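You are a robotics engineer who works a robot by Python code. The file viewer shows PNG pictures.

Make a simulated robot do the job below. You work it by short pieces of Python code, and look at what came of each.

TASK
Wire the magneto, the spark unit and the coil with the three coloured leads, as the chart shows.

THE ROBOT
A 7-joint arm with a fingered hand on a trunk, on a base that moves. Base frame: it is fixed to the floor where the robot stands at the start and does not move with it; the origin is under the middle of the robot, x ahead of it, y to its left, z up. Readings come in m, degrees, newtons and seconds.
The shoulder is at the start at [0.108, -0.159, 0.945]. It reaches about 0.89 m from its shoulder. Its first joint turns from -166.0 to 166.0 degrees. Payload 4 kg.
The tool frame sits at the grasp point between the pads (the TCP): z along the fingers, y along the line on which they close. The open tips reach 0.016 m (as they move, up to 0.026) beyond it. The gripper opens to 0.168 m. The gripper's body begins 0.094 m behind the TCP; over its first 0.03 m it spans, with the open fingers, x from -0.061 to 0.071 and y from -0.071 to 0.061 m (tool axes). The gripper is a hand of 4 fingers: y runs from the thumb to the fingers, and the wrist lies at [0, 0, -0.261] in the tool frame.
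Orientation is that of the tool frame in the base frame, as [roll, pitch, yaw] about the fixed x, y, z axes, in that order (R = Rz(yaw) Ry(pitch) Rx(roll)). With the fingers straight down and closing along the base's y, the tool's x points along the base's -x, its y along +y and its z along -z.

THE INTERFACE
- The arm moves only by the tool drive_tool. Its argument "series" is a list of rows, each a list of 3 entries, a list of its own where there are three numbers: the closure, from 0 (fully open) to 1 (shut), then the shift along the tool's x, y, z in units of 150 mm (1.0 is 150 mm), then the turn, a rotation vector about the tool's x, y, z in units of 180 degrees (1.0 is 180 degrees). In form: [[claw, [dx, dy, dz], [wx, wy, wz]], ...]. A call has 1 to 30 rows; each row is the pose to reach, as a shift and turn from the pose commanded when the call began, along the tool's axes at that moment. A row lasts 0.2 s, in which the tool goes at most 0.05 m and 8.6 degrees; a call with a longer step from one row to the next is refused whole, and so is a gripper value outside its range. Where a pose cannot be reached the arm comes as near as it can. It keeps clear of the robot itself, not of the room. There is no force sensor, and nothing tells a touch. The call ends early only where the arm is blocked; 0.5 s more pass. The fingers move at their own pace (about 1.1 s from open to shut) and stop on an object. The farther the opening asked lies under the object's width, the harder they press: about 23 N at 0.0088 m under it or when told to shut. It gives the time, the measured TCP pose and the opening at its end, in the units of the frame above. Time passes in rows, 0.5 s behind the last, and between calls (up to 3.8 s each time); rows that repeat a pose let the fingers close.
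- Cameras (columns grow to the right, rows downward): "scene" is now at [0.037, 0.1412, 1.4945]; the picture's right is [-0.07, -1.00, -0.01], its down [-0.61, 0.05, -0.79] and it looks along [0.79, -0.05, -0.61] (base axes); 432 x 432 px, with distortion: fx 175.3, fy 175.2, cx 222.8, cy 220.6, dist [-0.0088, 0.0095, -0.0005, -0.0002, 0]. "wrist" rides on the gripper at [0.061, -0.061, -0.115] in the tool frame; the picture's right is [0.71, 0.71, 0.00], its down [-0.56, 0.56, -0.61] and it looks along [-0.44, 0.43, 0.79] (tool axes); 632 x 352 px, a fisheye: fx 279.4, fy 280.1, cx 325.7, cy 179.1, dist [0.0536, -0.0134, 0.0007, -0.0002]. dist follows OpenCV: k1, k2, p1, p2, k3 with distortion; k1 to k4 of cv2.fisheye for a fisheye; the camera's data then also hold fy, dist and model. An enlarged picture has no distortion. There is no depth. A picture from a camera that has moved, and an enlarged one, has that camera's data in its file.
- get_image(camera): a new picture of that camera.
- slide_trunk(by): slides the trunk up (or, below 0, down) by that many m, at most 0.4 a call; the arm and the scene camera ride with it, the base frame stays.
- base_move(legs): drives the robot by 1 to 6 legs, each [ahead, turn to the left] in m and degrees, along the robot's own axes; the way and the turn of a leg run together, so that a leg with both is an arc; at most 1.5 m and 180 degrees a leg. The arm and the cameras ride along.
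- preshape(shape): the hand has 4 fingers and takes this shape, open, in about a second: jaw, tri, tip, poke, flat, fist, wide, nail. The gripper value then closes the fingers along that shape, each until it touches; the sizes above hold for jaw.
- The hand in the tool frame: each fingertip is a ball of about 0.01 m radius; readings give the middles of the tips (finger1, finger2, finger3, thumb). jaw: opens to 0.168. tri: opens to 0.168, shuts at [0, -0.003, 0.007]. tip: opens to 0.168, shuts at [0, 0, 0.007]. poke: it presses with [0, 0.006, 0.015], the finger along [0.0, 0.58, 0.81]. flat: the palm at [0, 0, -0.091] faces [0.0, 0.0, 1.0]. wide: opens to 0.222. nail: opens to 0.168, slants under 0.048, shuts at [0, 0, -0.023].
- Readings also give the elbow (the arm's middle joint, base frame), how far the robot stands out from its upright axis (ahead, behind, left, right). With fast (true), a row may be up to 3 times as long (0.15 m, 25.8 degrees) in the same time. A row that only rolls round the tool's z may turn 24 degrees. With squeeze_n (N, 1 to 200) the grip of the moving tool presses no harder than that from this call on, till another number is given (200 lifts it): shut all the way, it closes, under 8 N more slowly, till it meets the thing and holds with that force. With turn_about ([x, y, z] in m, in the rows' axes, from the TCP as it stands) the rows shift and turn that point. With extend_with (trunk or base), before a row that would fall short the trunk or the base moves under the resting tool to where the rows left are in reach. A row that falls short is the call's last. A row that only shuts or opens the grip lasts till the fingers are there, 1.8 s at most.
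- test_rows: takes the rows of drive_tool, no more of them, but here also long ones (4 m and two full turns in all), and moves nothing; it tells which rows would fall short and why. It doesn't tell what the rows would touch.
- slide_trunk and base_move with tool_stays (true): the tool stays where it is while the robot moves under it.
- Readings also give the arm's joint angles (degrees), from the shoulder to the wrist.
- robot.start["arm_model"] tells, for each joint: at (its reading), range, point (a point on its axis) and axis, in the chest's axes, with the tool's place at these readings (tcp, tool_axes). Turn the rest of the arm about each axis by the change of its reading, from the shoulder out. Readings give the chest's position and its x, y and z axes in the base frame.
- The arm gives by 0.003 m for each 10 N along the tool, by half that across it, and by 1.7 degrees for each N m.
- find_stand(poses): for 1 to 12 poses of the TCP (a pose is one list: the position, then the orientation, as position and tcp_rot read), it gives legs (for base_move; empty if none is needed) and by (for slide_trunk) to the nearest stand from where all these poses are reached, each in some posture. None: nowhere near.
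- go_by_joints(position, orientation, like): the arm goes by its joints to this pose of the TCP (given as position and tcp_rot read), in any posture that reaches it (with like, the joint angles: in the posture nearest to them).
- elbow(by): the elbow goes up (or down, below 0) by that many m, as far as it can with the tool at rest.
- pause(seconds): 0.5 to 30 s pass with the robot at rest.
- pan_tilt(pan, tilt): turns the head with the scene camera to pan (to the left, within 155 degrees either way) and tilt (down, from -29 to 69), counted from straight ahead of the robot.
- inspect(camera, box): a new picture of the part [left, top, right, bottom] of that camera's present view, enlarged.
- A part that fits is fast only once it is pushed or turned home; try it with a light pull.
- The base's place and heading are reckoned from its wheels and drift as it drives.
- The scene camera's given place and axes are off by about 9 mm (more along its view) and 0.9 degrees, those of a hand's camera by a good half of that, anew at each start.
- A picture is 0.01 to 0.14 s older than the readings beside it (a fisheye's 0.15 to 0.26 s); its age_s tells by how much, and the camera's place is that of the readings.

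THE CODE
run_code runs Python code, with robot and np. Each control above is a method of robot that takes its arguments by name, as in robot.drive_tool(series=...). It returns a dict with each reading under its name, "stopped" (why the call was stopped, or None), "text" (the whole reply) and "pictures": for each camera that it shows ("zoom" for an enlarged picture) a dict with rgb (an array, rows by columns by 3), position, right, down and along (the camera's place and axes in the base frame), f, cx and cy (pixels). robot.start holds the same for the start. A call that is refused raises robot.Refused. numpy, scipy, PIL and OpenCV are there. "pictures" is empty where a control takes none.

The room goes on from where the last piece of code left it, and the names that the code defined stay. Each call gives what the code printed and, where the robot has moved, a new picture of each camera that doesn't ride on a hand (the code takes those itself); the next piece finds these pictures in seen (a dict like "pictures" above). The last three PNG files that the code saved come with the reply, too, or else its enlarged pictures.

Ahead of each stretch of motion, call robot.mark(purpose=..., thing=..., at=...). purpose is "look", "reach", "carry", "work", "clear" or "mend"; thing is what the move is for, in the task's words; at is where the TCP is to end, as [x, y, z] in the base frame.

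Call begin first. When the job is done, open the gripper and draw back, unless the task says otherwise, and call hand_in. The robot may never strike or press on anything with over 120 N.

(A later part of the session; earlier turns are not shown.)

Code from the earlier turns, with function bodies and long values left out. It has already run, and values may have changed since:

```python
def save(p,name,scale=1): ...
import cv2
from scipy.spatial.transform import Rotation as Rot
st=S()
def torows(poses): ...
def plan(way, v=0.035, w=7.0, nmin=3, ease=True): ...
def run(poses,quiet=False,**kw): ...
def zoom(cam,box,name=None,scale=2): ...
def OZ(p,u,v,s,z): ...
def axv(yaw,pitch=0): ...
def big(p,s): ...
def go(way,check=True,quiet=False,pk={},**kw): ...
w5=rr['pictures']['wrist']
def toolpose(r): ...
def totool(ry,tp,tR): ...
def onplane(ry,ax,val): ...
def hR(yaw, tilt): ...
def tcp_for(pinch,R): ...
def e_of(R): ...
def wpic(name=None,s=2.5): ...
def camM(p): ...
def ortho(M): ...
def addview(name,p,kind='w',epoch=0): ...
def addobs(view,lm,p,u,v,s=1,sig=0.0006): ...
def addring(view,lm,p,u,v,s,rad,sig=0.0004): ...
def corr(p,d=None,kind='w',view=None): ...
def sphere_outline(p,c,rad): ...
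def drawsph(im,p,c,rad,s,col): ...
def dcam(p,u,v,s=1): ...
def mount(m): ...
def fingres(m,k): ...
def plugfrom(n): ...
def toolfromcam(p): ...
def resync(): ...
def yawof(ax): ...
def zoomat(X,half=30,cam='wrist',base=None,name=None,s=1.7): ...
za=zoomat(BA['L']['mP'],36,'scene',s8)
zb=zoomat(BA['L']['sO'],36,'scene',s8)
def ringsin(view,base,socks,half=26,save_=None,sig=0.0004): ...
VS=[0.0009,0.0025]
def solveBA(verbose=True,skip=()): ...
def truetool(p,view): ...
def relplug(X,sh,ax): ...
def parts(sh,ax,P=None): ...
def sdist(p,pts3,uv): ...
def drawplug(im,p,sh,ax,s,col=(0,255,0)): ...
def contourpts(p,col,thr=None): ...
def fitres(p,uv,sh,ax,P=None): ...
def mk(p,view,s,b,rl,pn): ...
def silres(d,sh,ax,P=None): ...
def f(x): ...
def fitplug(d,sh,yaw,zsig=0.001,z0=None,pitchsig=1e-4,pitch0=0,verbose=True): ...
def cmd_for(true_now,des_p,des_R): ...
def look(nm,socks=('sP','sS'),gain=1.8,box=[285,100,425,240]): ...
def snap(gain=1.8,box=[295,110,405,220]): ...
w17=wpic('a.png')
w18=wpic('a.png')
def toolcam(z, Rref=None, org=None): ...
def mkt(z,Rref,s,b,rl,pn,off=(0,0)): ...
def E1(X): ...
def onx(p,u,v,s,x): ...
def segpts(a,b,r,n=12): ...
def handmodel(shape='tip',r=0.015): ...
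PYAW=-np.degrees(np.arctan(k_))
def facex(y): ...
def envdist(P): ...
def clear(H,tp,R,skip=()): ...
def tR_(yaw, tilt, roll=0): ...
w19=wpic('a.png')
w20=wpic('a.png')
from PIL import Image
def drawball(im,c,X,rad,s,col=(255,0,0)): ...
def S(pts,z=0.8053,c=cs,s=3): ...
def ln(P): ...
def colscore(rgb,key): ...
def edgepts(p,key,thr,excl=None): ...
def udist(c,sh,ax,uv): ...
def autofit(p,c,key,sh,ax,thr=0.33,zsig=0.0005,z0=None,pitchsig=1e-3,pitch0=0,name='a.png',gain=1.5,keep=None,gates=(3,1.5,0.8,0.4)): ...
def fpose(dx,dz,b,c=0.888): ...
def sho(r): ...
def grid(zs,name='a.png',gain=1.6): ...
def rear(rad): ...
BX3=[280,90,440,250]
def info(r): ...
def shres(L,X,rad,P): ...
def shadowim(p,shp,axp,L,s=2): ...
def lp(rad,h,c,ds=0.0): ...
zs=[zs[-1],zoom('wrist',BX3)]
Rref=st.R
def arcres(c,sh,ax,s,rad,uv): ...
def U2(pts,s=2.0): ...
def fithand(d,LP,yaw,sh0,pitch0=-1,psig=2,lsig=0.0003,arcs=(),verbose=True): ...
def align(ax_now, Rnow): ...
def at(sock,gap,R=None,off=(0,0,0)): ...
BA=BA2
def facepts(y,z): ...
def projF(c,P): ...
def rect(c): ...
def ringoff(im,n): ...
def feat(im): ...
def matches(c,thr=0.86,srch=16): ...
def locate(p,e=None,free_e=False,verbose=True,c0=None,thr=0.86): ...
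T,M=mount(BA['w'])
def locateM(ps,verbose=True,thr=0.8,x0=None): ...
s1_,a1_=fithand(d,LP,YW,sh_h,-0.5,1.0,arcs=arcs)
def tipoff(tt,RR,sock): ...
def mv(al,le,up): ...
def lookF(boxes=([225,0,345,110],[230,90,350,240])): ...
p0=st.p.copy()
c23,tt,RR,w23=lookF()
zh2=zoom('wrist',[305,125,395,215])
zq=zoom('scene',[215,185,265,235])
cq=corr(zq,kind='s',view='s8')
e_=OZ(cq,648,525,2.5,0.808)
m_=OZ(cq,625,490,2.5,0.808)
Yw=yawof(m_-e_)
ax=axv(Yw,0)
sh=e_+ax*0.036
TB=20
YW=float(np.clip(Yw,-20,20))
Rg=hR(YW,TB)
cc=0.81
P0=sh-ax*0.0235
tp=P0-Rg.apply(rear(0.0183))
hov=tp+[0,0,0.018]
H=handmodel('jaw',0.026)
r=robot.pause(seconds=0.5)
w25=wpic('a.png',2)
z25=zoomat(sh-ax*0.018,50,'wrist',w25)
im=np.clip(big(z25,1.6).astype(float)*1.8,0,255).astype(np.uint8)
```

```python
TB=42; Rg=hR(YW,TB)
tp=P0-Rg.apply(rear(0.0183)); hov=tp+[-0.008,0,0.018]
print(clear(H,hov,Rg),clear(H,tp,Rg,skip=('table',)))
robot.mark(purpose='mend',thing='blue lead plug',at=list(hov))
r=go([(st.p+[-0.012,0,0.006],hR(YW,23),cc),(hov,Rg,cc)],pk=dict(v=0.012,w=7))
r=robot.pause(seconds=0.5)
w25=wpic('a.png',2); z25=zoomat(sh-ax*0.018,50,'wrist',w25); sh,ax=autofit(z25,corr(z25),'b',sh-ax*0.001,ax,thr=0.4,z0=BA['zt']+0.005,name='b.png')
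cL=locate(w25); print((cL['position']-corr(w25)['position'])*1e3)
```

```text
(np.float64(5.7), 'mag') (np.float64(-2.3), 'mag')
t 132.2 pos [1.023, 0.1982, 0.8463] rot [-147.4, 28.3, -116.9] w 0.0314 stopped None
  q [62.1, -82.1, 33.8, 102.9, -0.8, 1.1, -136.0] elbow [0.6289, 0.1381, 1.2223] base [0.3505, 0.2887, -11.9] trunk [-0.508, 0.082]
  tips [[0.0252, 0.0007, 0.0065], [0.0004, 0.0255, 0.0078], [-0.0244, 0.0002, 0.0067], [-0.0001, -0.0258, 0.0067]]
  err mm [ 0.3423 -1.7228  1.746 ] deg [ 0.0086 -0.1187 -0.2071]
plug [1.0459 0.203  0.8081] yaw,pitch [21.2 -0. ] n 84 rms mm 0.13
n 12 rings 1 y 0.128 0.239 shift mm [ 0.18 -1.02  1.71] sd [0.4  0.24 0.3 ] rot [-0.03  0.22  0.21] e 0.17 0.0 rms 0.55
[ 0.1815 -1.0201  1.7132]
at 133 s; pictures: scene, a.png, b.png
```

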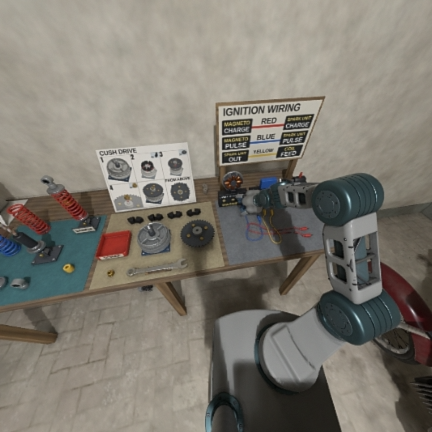

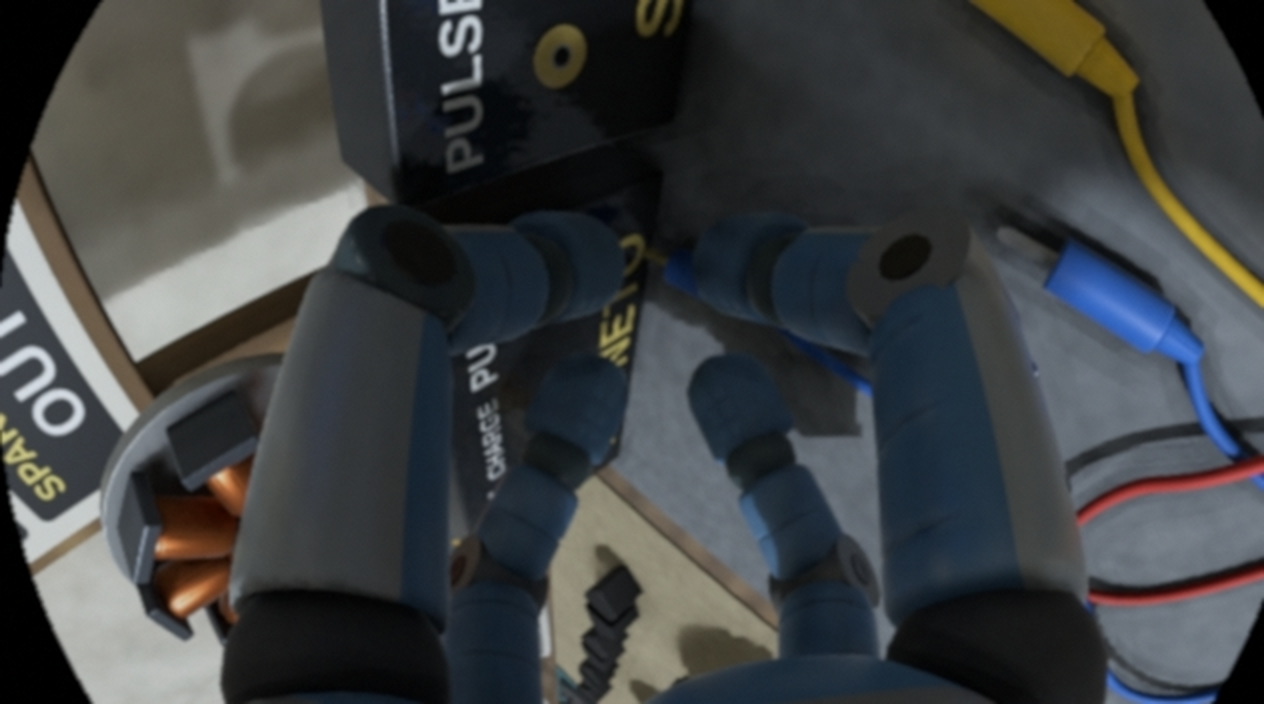

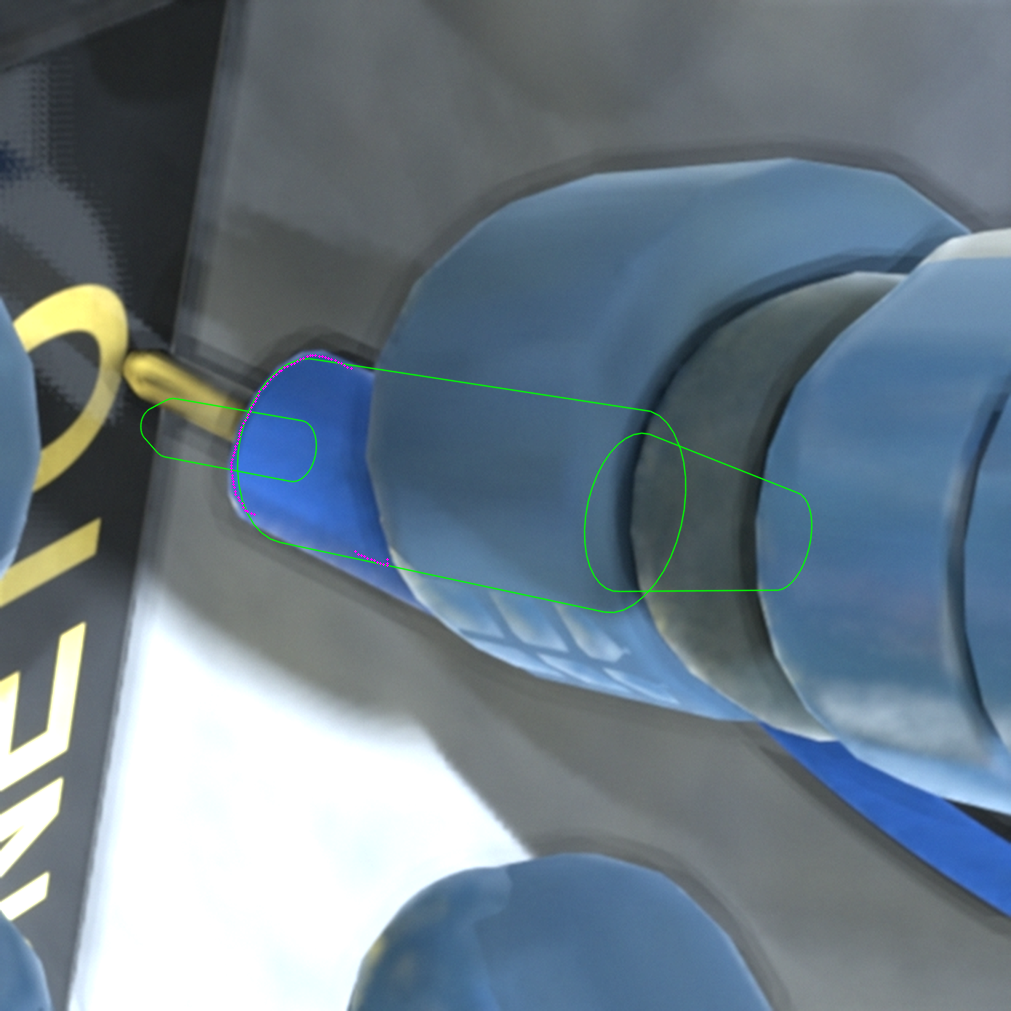

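```python
c25=corr(z25); c25['position']=cL['position']; c25['right'],c25['down'],c25['along']=cL['right'],cL['down'],cL['along']
d=(c25,[U2(x,1.6) for x in ([(315,351),(260,385),(232,460),(240,512),(330,558),(415,603),(370,370)],[],[(126,368),(160,353),(240,393),(150,398),(230,440)])])
sh,ax=fitplug(d,sh,5,zsig=0.0005,z0=BA['zt']+0.0045)
im=np.clip(big(z25,1.6).astype(float)*1.5,0,255).astype(np.uint8); drawplug(im,c25,sh,ax,1.6); Image.fromarray(im).save('a.png')
print('tip gap to face',(facex(sh[1])-(sh+ax*0.0135)[0])*1e3)
Rm=camM(cL)@M.T; ttr=cL['position']-Rm@T; print('true-cmd',(ttr-st.p)*1e3)
_HM={}
def HM(c):
    k=round(0.010+0.084*(1-c),3)
    if k not in _HM: _HM[k]=handmodel('jaw',max(k,0.013))
    return _HM[k]
def pathclear(ps,skip=()): return min((clear(HM(c),p,R,skip)+(i,) for i,(p,R,c) in enumerate(ps)),key=lambda a:a[0])
def go(way,pk={},mc=2.0,skip=(),hold=0,quiet=True,**kw):
    ps=plan(way,**pk); cl=pathclear(ps,skip); print('rows',len(ps),'clearance',cl)
    if cl[0]<mc: raise RuntimeError('too close %s'%(cl,))
    t=robot.test_rows(series=torows(ps if len(ps)<=30 else ps[::2]))['text']
    if not t.startswith('every row'): raise RuntimeError(t)
    r=run(ps+[ps[-1]]*hold,quiet=True,**kw); info(r); return r
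for b in (45,48,51,54):
    R=hR(yawof(ax),b); P=sh-ax*0.0235; P[2]=BA['zt']+0.0095
    print(b,[clear(handmodel('jaw',rd),P-R.apply(rear(0.0183)),R,skip=('table',)) for rd in (0.025,0.018,0.013)])
```

```text
plug [1.0474 0.2031 0.8077] yaw,pitch [7.0917 0.    ] sd [0.3798 0.4133 0.4825] [0.7468 0.0001] rms 2.29
tip gap to face -0.05496333631360706
true-cmd [-0.6535 -1.155   0.5547]
45 [(np.float64(1.8), 'mag'), (np.float64(6.0), 'mag'), (np.float64(9.0), 'mag')]
48 [(np.float64(2.9), 'mag'), (np.float64(6.9), 'mag'), (np.float64(9.8), 'mag')]
51 [(np.float64(4.1), 'mag'), (np.float64(7.9), 'mag'), (np.float64(10.6), 'mag')]
54 [(np.float64(5.4), 'mag'), (np.float64(9.0), 'mag'), (np.float64(11.5), 'mag')]
at 133 s; pictures: a.png
```

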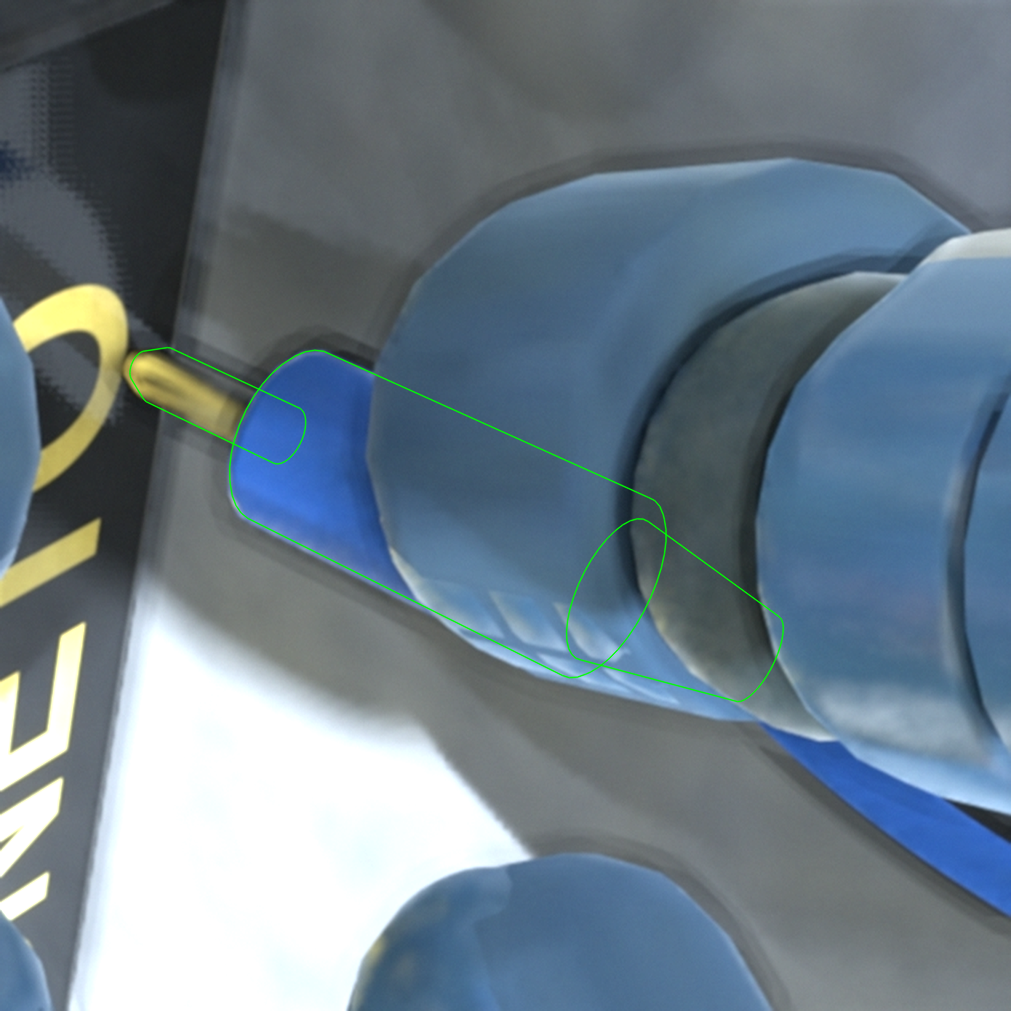

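```python
DC=np.array([0.0004,0.001,0.0])   # the arm stands this much short of its aim here
def LPose(P,h,yaw,tilt,rad,c):
    R=hR(yaw,tilt); return (np.r_[P[:2],BA['zt']+h*1e-3]+DC-R.apply(rear(rad*1e-3)),R,c)
YW=6; TB=47; Pn=sh-ax*0.0232
robot.mark(purpose='reach',thing='blue lead plug',at=list(LPose(Pn,8,YW,TB,18.5,0)[0]))
r=go([LPose(Pn,17,YW,TB,23,0.84),LPose(Pn,9.6,YW,TB,23,0.84)],pk=dict(v=0.006),skip=('table',),squeeze_n=200)
zs=[zoom('wrist',BX3)]
r=run([LPose(Pn,8.9,YW,TB,21,0.88),LPose(Pn,8.0,YW,TB,18.5,0.92)],quiet=True,squeeze_n=4); info(r)
r=robot.pause(seconds=0.5); info(r); zs.append(zoom('wrist',BX3)); grid(zs,gain=1.7)
```

```text
rows 6 clearance (np.float64(0.5), 'mag', 2)
Traceback (most recent call last):
  File "code131", line 6, in <module>
    r=go([LPose(Pn,17,YW,TB,23,0.84),LPose(Pn,9.6,YW,TB,23,0.84)],pk=dict(v=0.006),skip=('table',),squeeze_n=200)
  File "code130", line 15, in go
    if cl[0]<mc: raise RuntimeError('too close %s'%(cl,))
                 ^^^^^^^^^^^^^^^^^^^^^^^^^^^^^^^^^^^^^^^^
RuntimeError: too close (np.float64(0.5), 'mag', 2)
at 133 s; pictures: none, as the robot has not moved
```

```python
import inspect as _i
w=wpic('a.png',2.2)
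s=robot.get_image(camera='scene')['pictures']['scene']; save(s,'b.png',2.2)
z=zoom('scene',[150,150,300,300],'c.png',2)
```

```text
at 133 s; pictures: a.png, b.png, c.png
```

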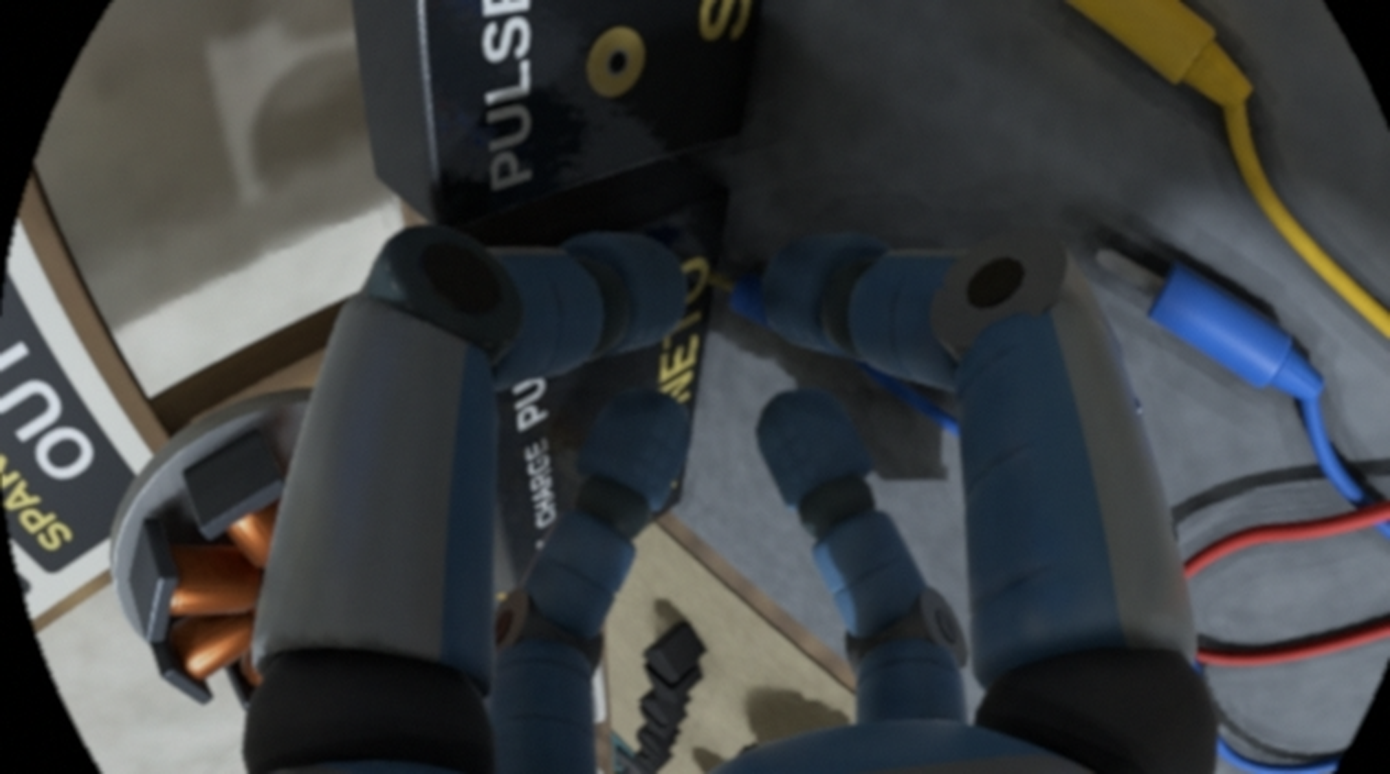

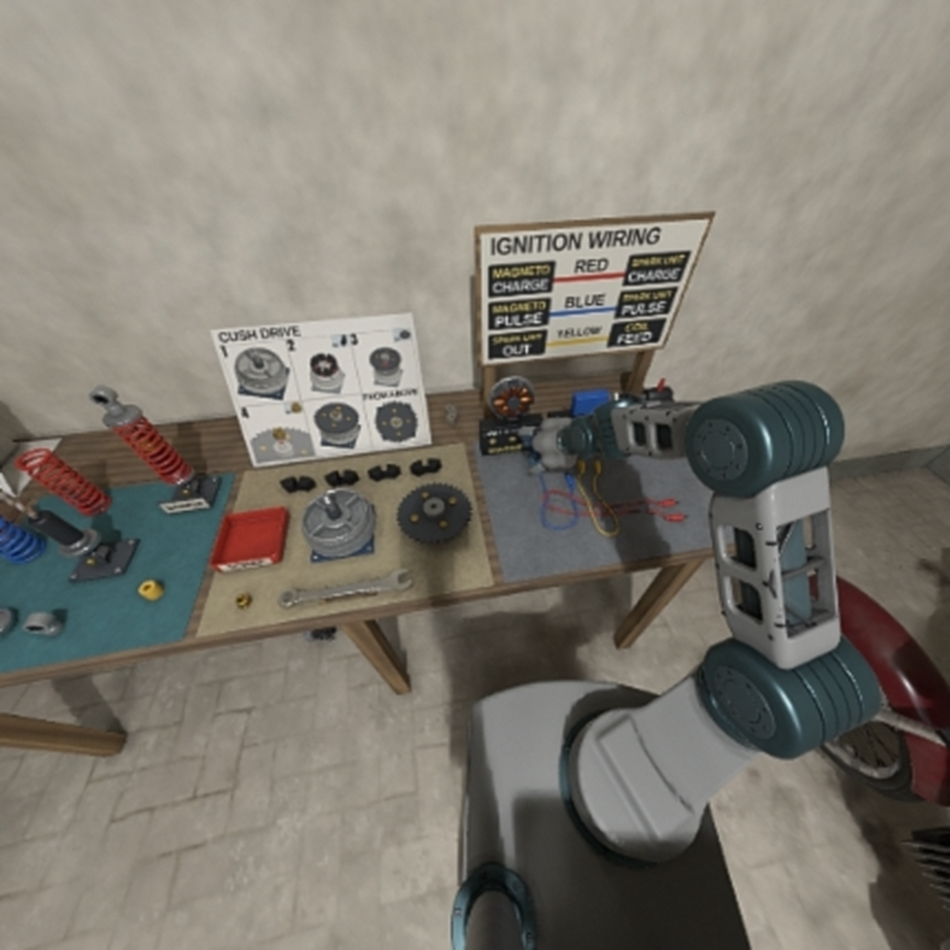

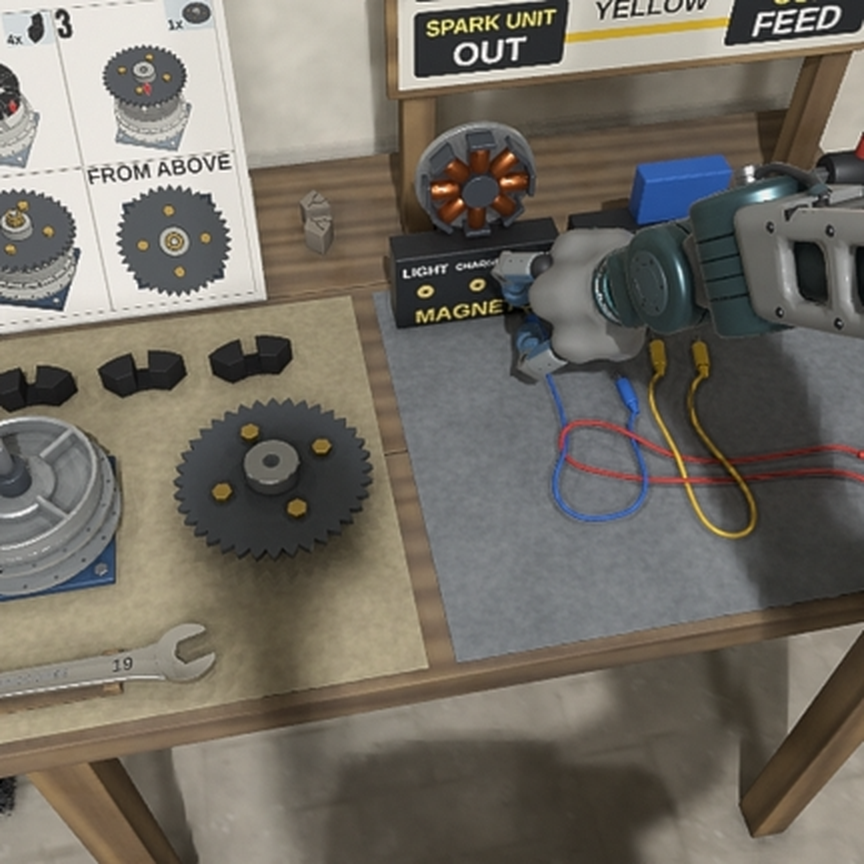

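```python
import linecache
ks=sorted([k for k in linecache.cache if k.startswith('code')],key=lambda k:int(k[4:]))
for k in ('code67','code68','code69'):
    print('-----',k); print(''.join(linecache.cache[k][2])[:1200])
im=np.clip(big(w18,2.2)*1.6,0,255).astype(np.uint8); Image.fromarray(im).save('a.png')
im=np.clip(big(w17,2.2)*1.6,0,255).astype(np.uint8); Image.fromarray(im).save('b.png')
print(w18.keys())
print(robot.start['text'])
```

```text
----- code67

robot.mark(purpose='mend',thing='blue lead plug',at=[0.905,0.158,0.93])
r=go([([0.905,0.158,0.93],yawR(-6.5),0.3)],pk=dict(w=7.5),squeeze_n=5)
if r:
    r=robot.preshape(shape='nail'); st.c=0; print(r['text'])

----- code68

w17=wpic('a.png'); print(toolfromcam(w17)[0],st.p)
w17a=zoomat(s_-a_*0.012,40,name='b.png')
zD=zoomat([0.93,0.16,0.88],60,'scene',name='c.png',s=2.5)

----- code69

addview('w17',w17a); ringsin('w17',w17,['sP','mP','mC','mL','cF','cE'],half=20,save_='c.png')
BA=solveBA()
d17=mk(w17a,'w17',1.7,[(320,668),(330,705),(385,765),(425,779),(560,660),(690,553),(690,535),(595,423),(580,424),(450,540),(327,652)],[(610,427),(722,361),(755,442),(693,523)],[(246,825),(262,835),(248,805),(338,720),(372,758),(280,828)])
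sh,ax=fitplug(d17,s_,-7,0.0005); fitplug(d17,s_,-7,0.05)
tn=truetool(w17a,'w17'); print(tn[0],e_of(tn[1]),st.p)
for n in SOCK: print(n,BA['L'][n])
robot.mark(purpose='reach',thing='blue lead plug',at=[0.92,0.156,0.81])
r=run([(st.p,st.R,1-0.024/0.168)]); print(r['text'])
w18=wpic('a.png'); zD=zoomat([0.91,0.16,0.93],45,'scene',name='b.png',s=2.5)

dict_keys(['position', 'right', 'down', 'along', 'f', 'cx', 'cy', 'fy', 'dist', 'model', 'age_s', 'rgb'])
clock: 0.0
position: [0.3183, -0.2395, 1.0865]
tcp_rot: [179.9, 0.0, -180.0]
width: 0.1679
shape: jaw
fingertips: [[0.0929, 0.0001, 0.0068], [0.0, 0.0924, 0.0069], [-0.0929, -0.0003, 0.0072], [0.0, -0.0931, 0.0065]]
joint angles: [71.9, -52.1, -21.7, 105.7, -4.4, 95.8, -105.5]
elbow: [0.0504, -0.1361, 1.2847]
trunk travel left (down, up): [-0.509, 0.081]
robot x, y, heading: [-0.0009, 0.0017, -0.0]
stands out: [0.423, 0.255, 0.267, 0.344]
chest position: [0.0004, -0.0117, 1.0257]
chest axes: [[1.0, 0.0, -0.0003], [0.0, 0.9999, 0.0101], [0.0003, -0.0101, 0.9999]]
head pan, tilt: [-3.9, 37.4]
at 133 s; pictures: a.png, b.png
```

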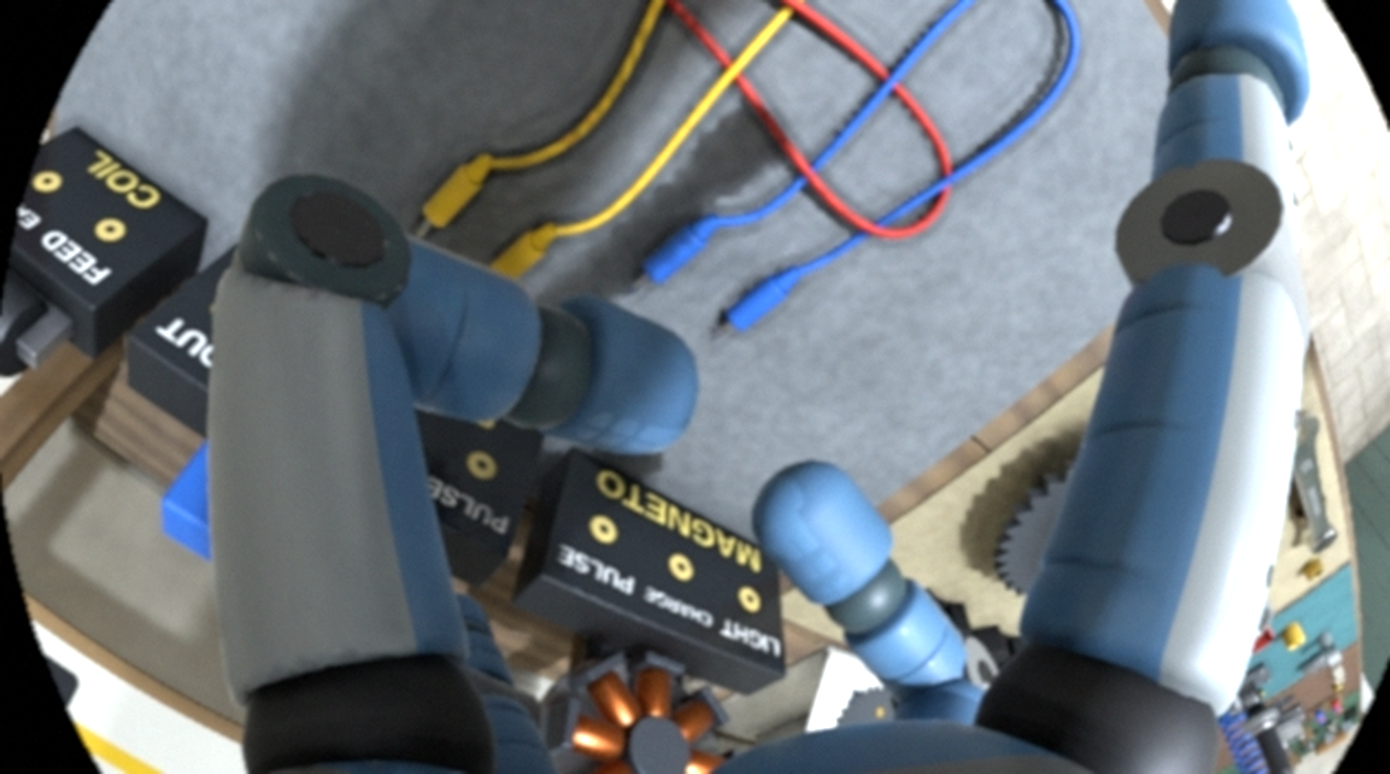

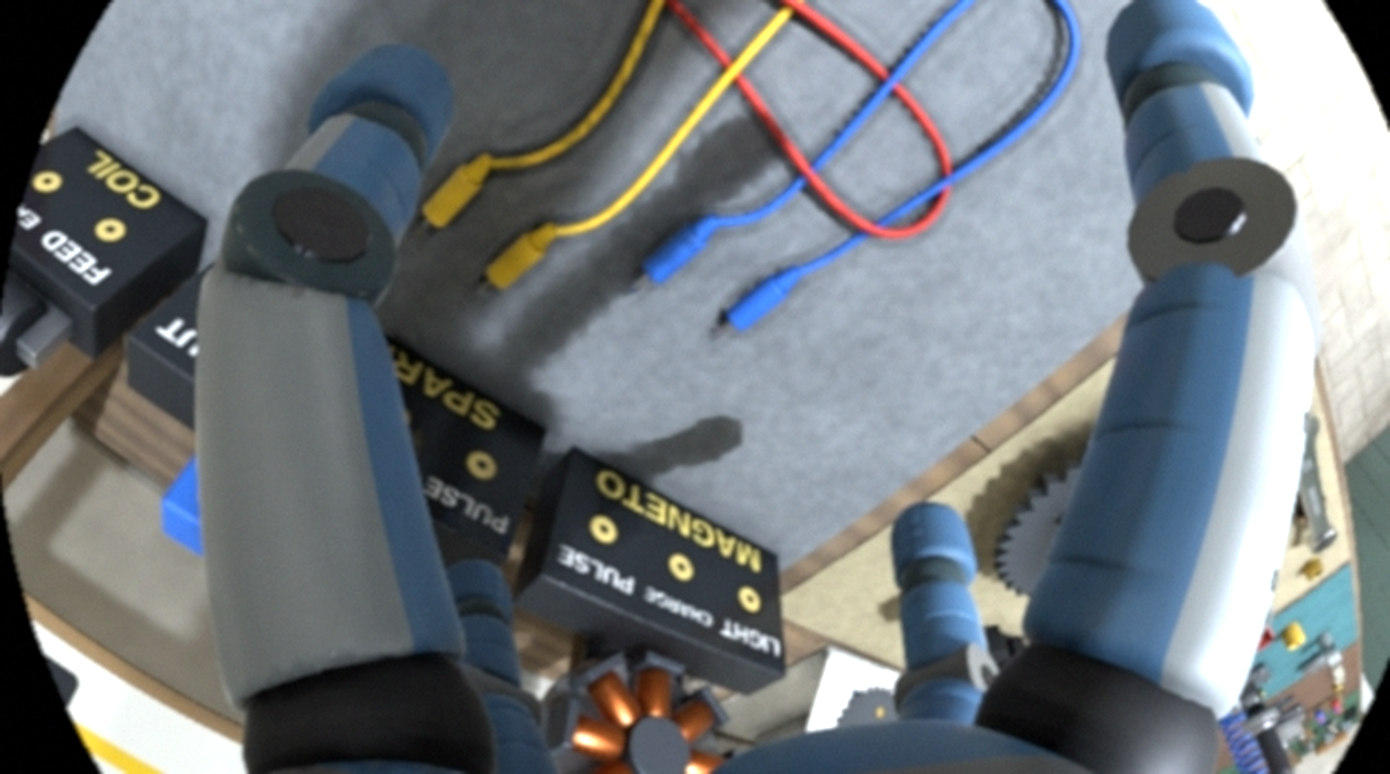

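```python
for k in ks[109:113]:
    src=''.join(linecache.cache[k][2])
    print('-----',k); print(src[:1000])
def hRr(yaw,tilt,roll):
    # roll>0: the left ball goes down (hand leans left)
    return Rot.from_euler('z',yaw,degrees=True)*Rot.from_euler('x',-roll,degrees=True)*hR(0,tilt)
print(hRr(0,50,20).apply([[0.018,0,0.005],[0,0.018,0.005],[-0.013,0,0.005],[0,-0.013,0.005]]).round(4))
def hand2(rl=0.019,ru=0.0133):
    S=[]
    for i,e in enumerate(([1,0,0],[0,1,0],[-1,0,0],[0,-1,0])):
        r=rl if i<2 else ru; kn=0.047+(r-0.010)*0.837
        e=np.array(e,float); Z=np.array([0,0,1.]); b=e*0.046-Z*0.102; k=e*kn-Z*0.0425
        S+=[segpts(e*0.043-Z*0.118,e*0.043-Z*0.135,0.018,3),segpts(b,k,0.011),segpts(k,e*r+Z*0.005,0.00945)]
    for a in np.linspace(0,2*np.pi,16,endpoint=False): S.append(segpts([0.029*np.cos(a),0.029*np.sin(a),-0.102],[0.029*np.cos(a),0.029*np.sin(a),-0.145],0.011,5))
    S+=[segpts([0,0,-0.15],[0,0,-0.21],0.036,5),np.array([[0,0,-0.261,0.062],[0.066,-0.066,-0.125,0.018]])]
    return np.vstack(S)
H2=hand2(); PINCH=np.array([0.0096,0.0096,0.005])
def allclear(H,tp,R): d=envdist(R.apply(H[:,:3])+tp); return {k:round((v-H[:,3]).min()*1e3,1) for k,v in d.items() if (v-H[:,3]).min()<0.02}
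def railpose(y,ztop,dx,tilt,roll,yaw=PYAW,dz=0,c=0.918):
    R=hRr(yaw,tilt,roll); return (np.array([facex(y)+dx,y,BA['zt']+ztop+0.0043+dz])-R.apply(PINCH),R,c)
for nm,y,zt_,dx,roll in (('magL',0.323,0.085,0.005,20),('spL',0.155,0.085,0.004,11),('spR',-0.026,0.085,0.004,-20),('blueL',0.1025,0.134,0.012,20),('blueR',0.0275,0.134,0.012,-20),('coilR',-0.1555,0.085,0.004,-20)):
    for tilt in (42,52):
        ps=railpose(y,zt_,dx,tilt,roll); print(nm,tilt,allclear(H2,ps[0],ps[1]),robot.test_rows(series=torows([ps]))['text'][:150])
```

```text
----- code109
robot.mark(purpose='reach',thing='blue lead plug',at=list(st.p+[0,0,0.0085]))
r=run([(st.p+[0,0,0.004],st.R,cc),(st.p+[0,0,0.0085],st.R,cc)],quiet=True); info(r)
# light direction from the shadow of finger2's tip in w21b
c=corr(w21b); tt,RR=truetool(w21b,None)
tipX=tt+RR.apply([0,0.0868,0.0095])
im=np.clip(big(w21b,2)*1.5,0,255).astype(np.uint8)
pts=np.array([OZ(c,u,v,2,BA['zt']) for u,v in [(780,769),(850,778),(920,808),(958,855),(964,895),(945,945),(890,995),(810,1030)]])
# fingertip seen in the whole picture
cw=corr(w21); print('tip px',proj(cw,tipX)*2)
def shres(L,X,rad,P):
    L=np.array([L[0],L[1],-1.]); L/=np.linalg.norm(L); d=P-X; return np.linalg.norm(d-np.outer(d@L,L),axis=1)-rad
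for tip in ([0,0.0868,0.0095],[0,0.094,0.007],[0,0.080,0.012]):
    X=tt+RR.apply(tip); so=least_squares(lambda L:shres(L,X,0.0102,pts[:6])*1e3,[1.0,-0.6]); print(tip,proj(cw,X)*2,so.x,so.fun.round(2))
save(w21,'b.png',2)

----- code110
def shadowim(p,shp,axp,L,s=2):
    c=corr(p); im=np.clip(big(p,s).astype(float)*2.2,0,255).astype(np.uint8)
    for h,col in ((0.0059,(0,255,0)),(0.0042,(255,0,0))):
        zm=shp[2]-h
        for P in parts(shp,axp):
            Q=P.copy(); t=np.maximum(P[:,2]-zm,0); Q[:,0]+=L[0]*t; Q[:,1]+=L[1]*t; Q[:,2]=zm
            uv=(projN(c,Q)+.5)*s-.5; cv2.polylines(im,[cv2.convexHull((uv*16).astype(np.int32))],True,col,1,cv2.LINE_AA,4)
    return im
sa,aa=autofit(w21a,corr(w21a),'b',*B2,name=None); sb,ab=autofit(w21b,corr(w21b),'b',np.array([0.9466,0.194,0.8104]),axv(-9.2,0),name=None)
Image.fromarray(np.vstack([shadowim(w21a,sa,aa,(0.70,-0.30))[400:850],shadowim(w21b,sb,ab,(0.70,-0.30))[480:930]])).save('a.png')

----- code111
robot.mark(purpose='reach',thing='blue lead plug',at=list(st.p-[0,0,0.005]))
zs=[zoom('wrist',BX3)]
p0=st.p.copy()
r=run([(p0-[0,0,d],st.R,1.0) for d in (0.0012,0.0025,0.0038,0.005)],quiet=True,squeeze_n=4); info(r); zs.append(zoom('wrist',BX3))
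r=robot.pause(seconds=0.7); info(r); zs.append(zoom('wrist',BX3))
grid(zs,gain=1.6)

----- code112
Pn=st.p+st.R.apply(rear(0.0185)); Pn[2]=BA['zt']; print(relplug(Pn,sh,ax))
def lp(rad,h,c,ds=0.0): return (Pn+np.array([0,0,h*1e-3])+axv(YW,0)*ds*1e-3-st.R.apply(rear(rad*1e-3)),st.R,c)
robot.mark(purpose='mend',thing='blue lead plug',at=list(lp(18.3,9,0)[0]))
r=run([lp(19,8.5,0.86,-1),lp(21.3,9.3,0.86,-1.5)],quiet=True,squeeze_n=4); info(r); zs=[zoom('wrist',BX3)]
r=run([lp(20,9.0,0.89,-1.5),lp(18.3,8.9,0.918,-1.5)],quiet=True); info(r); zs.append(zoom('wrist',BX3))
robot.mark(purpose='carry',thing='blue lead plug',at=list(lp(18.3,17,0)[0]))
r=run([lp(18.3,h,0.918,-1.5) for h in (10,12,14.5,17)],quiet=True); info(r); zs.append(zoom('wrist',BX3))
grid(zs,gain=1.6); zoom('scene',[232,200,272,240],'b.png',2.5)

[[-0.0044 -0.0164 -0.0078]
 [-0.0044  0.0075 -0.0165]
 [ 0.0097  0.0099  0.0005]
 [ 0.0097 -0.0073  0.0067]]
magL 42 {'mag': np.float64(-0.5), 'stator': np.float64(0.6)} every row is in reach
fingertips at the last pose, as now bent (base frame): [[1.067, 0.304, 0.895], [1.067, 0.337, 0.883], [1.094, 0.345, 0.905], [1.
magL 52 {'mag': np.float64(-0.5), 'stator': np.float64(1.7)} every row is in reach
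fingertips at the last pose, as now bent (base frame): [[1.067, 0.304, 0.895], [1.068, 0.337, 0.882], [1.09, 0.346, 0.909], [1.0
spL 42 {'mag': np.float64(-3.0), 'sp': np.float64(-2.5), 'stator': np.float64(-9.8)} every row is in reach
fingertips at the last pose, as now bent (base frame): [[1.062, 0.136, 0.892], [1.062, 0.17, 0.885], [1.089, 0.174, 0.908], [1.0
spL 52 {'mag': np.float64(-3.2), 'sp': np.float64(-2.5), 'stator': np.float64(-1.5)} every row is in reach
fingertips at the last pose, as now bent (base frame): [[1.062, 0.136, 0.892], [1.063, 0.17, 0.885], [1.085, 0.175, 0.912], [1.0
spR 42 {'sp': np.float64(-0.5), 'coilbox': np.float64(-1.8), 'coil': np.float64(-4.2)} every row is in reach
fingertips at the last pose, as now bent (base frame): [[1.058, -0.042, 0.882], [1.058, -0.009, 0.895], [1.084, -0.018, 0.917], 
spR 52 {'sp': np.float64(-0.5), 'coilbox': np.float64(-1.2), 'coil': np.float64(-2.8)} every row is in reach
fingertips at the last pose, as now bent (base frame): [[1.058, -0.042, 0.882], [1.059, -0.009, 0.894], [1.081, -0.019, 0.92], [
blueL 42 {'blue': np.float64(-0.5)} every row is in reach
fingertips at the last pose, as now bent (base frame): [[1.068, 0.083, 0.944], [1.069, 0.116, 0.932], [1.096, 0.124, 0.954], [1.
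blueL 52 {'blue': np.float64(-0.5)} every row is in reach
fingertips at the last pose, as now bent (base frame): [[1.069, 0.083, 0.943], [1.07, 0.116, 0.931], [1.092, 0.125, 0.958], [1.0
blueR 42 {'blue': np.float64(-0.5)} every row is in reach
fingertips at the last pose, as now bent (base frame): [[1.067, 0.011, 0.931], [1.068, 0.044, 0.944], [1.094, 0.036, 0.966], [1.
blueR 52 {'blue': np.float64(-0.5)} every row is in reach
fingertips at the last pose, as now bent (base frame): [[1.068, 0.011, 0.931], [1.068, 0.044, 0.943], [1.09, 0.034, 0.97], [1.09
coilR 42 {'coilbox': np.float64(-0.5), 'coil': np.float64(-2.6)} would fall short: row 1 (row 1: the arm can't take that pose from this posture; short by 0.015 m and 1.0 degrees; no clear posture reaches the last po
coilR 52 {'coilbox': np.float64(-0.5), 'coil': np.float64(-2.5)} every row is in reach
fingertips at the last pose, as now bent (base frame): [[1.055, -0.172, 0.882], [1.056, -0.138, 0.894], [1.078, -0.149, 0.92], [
at 133 s; pictures: scene
```

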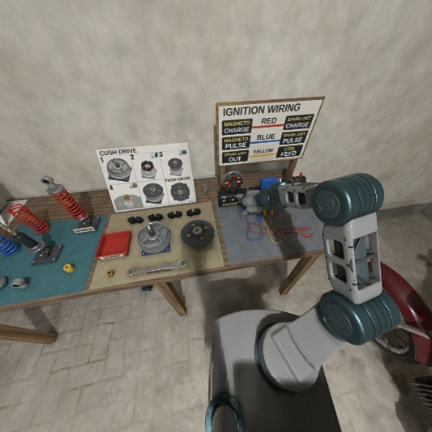

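```python
print(list(BA['v']))
def boxpts(x0,x1,y0,y1,z0,z1):
    return np.array([[facex(y)+x,y,BA['zt']+z] for x in (x0,x1) for y in (y0,y1) for z in (z0,z1)])
EDG=[(0,1),(2,3),(4,5),(6,7),(0,2),(1,3),(4,6),(5,7),(0,4),(1,5),(2,6),(3,7)]
def drawbox(im,c,P,s,col=(255,0,0),off=(0,0)):
    for a,b in EDG:
        uv=(projF(c,np.linspace(P[a],P[b],12))+.5)*s-.5-np.array(off)
        if np.isfinite(uv).all() and np.abs(uv).max()<1e4: cv2.polylines(im,[(uv*16).astype(np.int32)],False,col,1,cv2.LINE_AA,4)
BB=[0.006,0.032,0.026,0.104,0.085,0.134]
cands=[]
for n,p in list(globals().items()):
    if isinstance(p,dict) and 'rgb' in p and 'position' in p and 'along' in p:
        try:
            P=boxpts(*BB); uv=projF(p,P); H,W=p['rgb'].shape[:2]
            ok=((uv[:,0]>0)&(uv[:,0]<W)&(uv[:,1]>0)&(uv[:,1]<H)&((P-p['position'])@np.array(p['along'])>0)).sum()
            if ok>=4: cands.append(n); print(n,ok,p.get('model'),round(p['f']),np.round(p['position'],3),end=' | ')
        except Exception as e: pass
```

```text
['s4', 'w3', 'w5', 'w6', 'w8', 's8', 'w7', 'w9', 'w10', 'w11', 'w12', 'w13', 'w14', 'w15', 'w17', 'w19', 'w20', 'w22']
w0 8 fisheye 279 [ 0.256 -0.302  1.2  ] | z 8 None 503 [0.409 0.439 1.471] | w1 8 fisheye 279 [ 0.302 -0.324  1.298] | s2 8 radial 175 [0.026 0.148 1.474] | s3 8 radial 175 [-0.13   0.184  1.473] | za 8 None 1050 [0.409 0.439 1.471] | w2 8 fisheye 279 [-0.108 -0.367  1.3  ] | s4 8 radial 175 [0.517 0.416 1.472] | zA 8 None 1050 [0.517 0.416 1.472] | zB 8 None 1048 [0.517 0.416 1.472] | w3 8 fisheye 279 [ 0.69  -0.114  1.297] | wA 7 None 1260 [ 0.69  -0.114  1.297] | w4 8 fisheye 279 [ 0.69  -0.114  1.297] | w5 8 fisheye 279 [0.809 0.16  1.066] | zD 8 None 839 [0.409 0.439 1.472] | w6 4 fisheye 279 [0.817 0.084 0.951] | w7 4 fisheye 279 [0.812 0.084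 0.906] | w8 4 fisheye 279 [0.814 0.084 0.951] | s8 8 radial 175 [0.409 0.439 1.471] | zb 8 None 1049 [0.409 0.439 1.471] | w9 4 fisheye 279 [0.813 0.083 0.895] | w10 4 fisheye 279 [0.812 0.085 0.892] | w11 4 fisheye 279 [0.811 0.085 0.894] | s 8 radial 175 [0.409 0.439 1.471] | w12 4 fisheye 279 [0.823 0.08  0.9  ] | w13 5 fisheye 279 [0.822 0.08  0.897] | w14 5 fisheye 279 [0.822 0.079 0.898] | w15 4 fisheye 279 [0.823 0.079 0.926] | s16 8 radial 175 [0.409 0.439 1.471] | w17 8 fisheye 279 [0.837 0.102 1.046] | w18 8 fisheye 279 [0.837 0.102 1.045] | s17 8 radial 175 [0.409 0.439 1.471] | cA 8 None 1050 [0.522 0.413 1.475] | cB 8 None 1048 [0.522 0.413 1.475] | cs 8 None 581 [0.415 0.436 1.475] | w19 6 fisheye 279 [0.847 0.111 0.944] | w20 6 fisheye 279 [0.846 0.109 0.93 ] | zs_ 8 None 581 [0.409 0.439 1.472] | w21 4 fisheye 279 [0.88  0.085 0.965] | cw 4 fisheye 279 [0.882 0.086 0.96 ] |
at 133 s; pictures: none, as the robot has not moved
```

```python
def cropbox(p,c,P,size=520,gain=1.3,pad=0.35):
    uv=projF(c,P); lo,hi=uv.min(0),uv.max(0); ce=(lo+hi)/2; h=(hi-lo).max()*(0.5+pad); s=size/(2*h)
    A=np.array([[s,0,-(ce[0]-h)*s+0.5*s-0.5],[0,s,-(ce[1]-h)*s+0.5*s-0.5]])
    im=np.clip(cv2.warpAffine(p['rgb'],A,(size,size),flags=cv2.INTER_CUBIC)*gain,0,255).astype(np.uint8); drawbox(im,c,P,s,off=(ce-h)*s); return im
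print(BA['ep'], VS if 'VS' in globals() else '')
P=boxpts(*BB)
ims=[cropbox(zb,corr(zb,kind='s',view='s8'),P),cropbox(za,corr(za,kind='s',view='s8'),P),cropbox(w17,corr(w17,view='w17'),P),cropbox(w19,corr(w19,view='w19'),P),cropbox(w20,corr(w20,view='w20'),P),cropbox(w5,corr(w5,view='w5'),P)]
Image.fromarray(np.vstack([np.hstack(ims[:3]),np.hstack(ims[3:])])).save('a.png')
```

```text
{0: array([0., 0., 0.]), 1: array([ 0.0005,  0.0003, -0.0015])} [0.0009, 0.0025]
at 133 s; pictures: a.png
```

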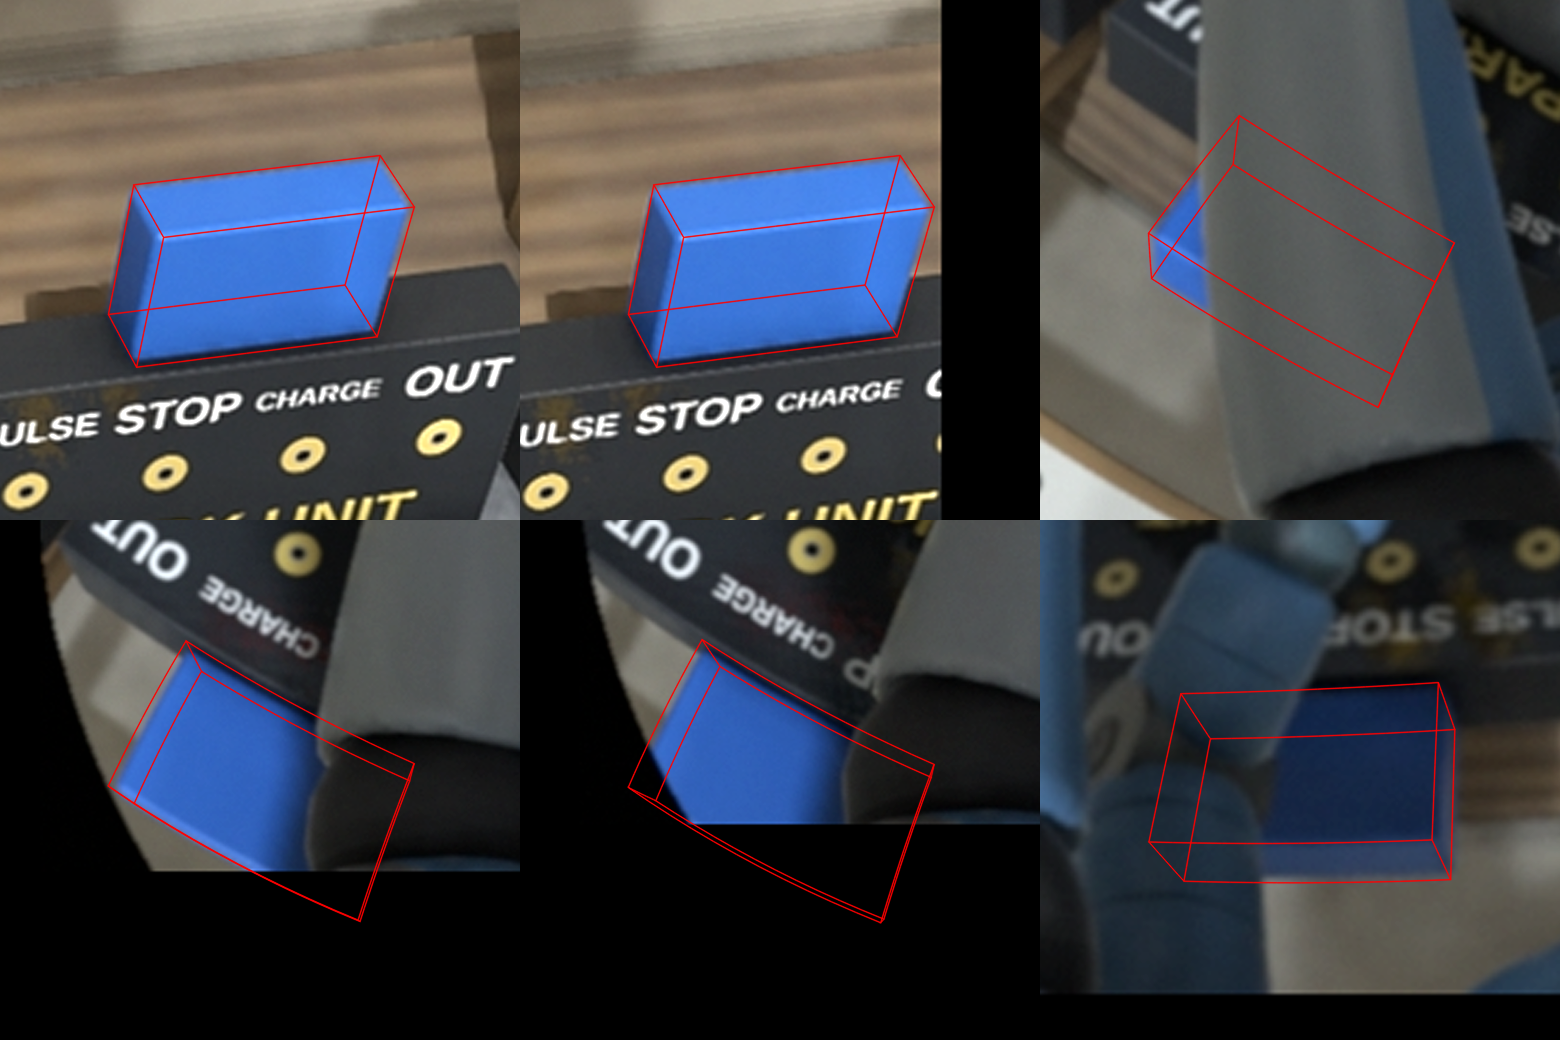

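```python
BB=[0.006,0.032,0.028,0.104,0.085,0.1337]
YW=6.5; TB=53; Pn=sh-ax*0.0226
way=[LPose(Pn-ax*0.002,19,YW,50,24,0.83),LPose(Pn,13,YW,TB,23,0.845),LPose(Pn,9.8,YW,TB,22.5,0.85)]
ps=plan(way,v=0.006); print([clear(HM(c),p,R,('table',)) for p,R,c in ps], clear(HM(0.85)[HM(0.85)[:,2]<-0.025],*way[-1][:2]))
robot.mark(purpose='reach',thing='blue lead plug',at=list(LPose(Pn,8,YW,TB,18.5,0)[0]))
r=go(way,pk=dict(v=0.006),skip=('table',),hold=1,squeeze_n=200)
w26=wpic('a.png',2); z26=zoom('wrist',BX3)
im=np.clip(big(z26,1.7).astype(float)*1.7,0,255).astype(np.uint8); drawplug(im,corr(z26),sh,ax,1.7); Image.fromarray(im).save('b.png')
try:
    c26,tt,RR,_=lookF(); print('true-cmd',((tt-st.p)*1e3).round(2),np.degrees((RR*st.R.inv()).as_rotvec()).round(2))
    for t in r['fingertips']: X=tt+RR.apply(t); print(relplug(X,sh,ax).round(1),round((X[2]-BA['zt'])*1e3,1))
except Exception as e: print(e)
```

```text
[(np.float64(4.0), 'mag'), (np.float64(2.2), 'mag'), (np.float64(2.3), 'mag'), (np.float64(2.9), 'mag'), (np.float64(3.1), 'mag')] (np.float64(5.8), 'table')
rows 5 clearance (np.float64(2.2), 'mag', 1)
134.0 err [ 0.4 -0.7  1. ] rot [-0.2  0.1 -0.5] w 0.0241 h [12.6 12.7 35.9 35.7] [[20.7, 0.0, 5.7], [-0.5, 21.3, 5.3], [-20.8, 0.1, 5.7], [0.1, -21.8, 7.2]]
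n 18 rings 1 y 0.123 0.304 shift [ 0.64 -1.07  1.35] sd [0.36 0.16 0.26] rot [-0.04 -0.02  0.09] rms 0.61
true-cmd [ 0.49 -1.56  2.16] [-0.13  0.06 -0.33]
[ 22.3 -15.3   9.3] 13.8
[22.2 14.7  9.4] 13.9
[ 4.2 13.9 32.6] 37.1
[  3.1 -16.4  32.3] 36.8
at 134 s; pictures: scene, a.png, b.png
```

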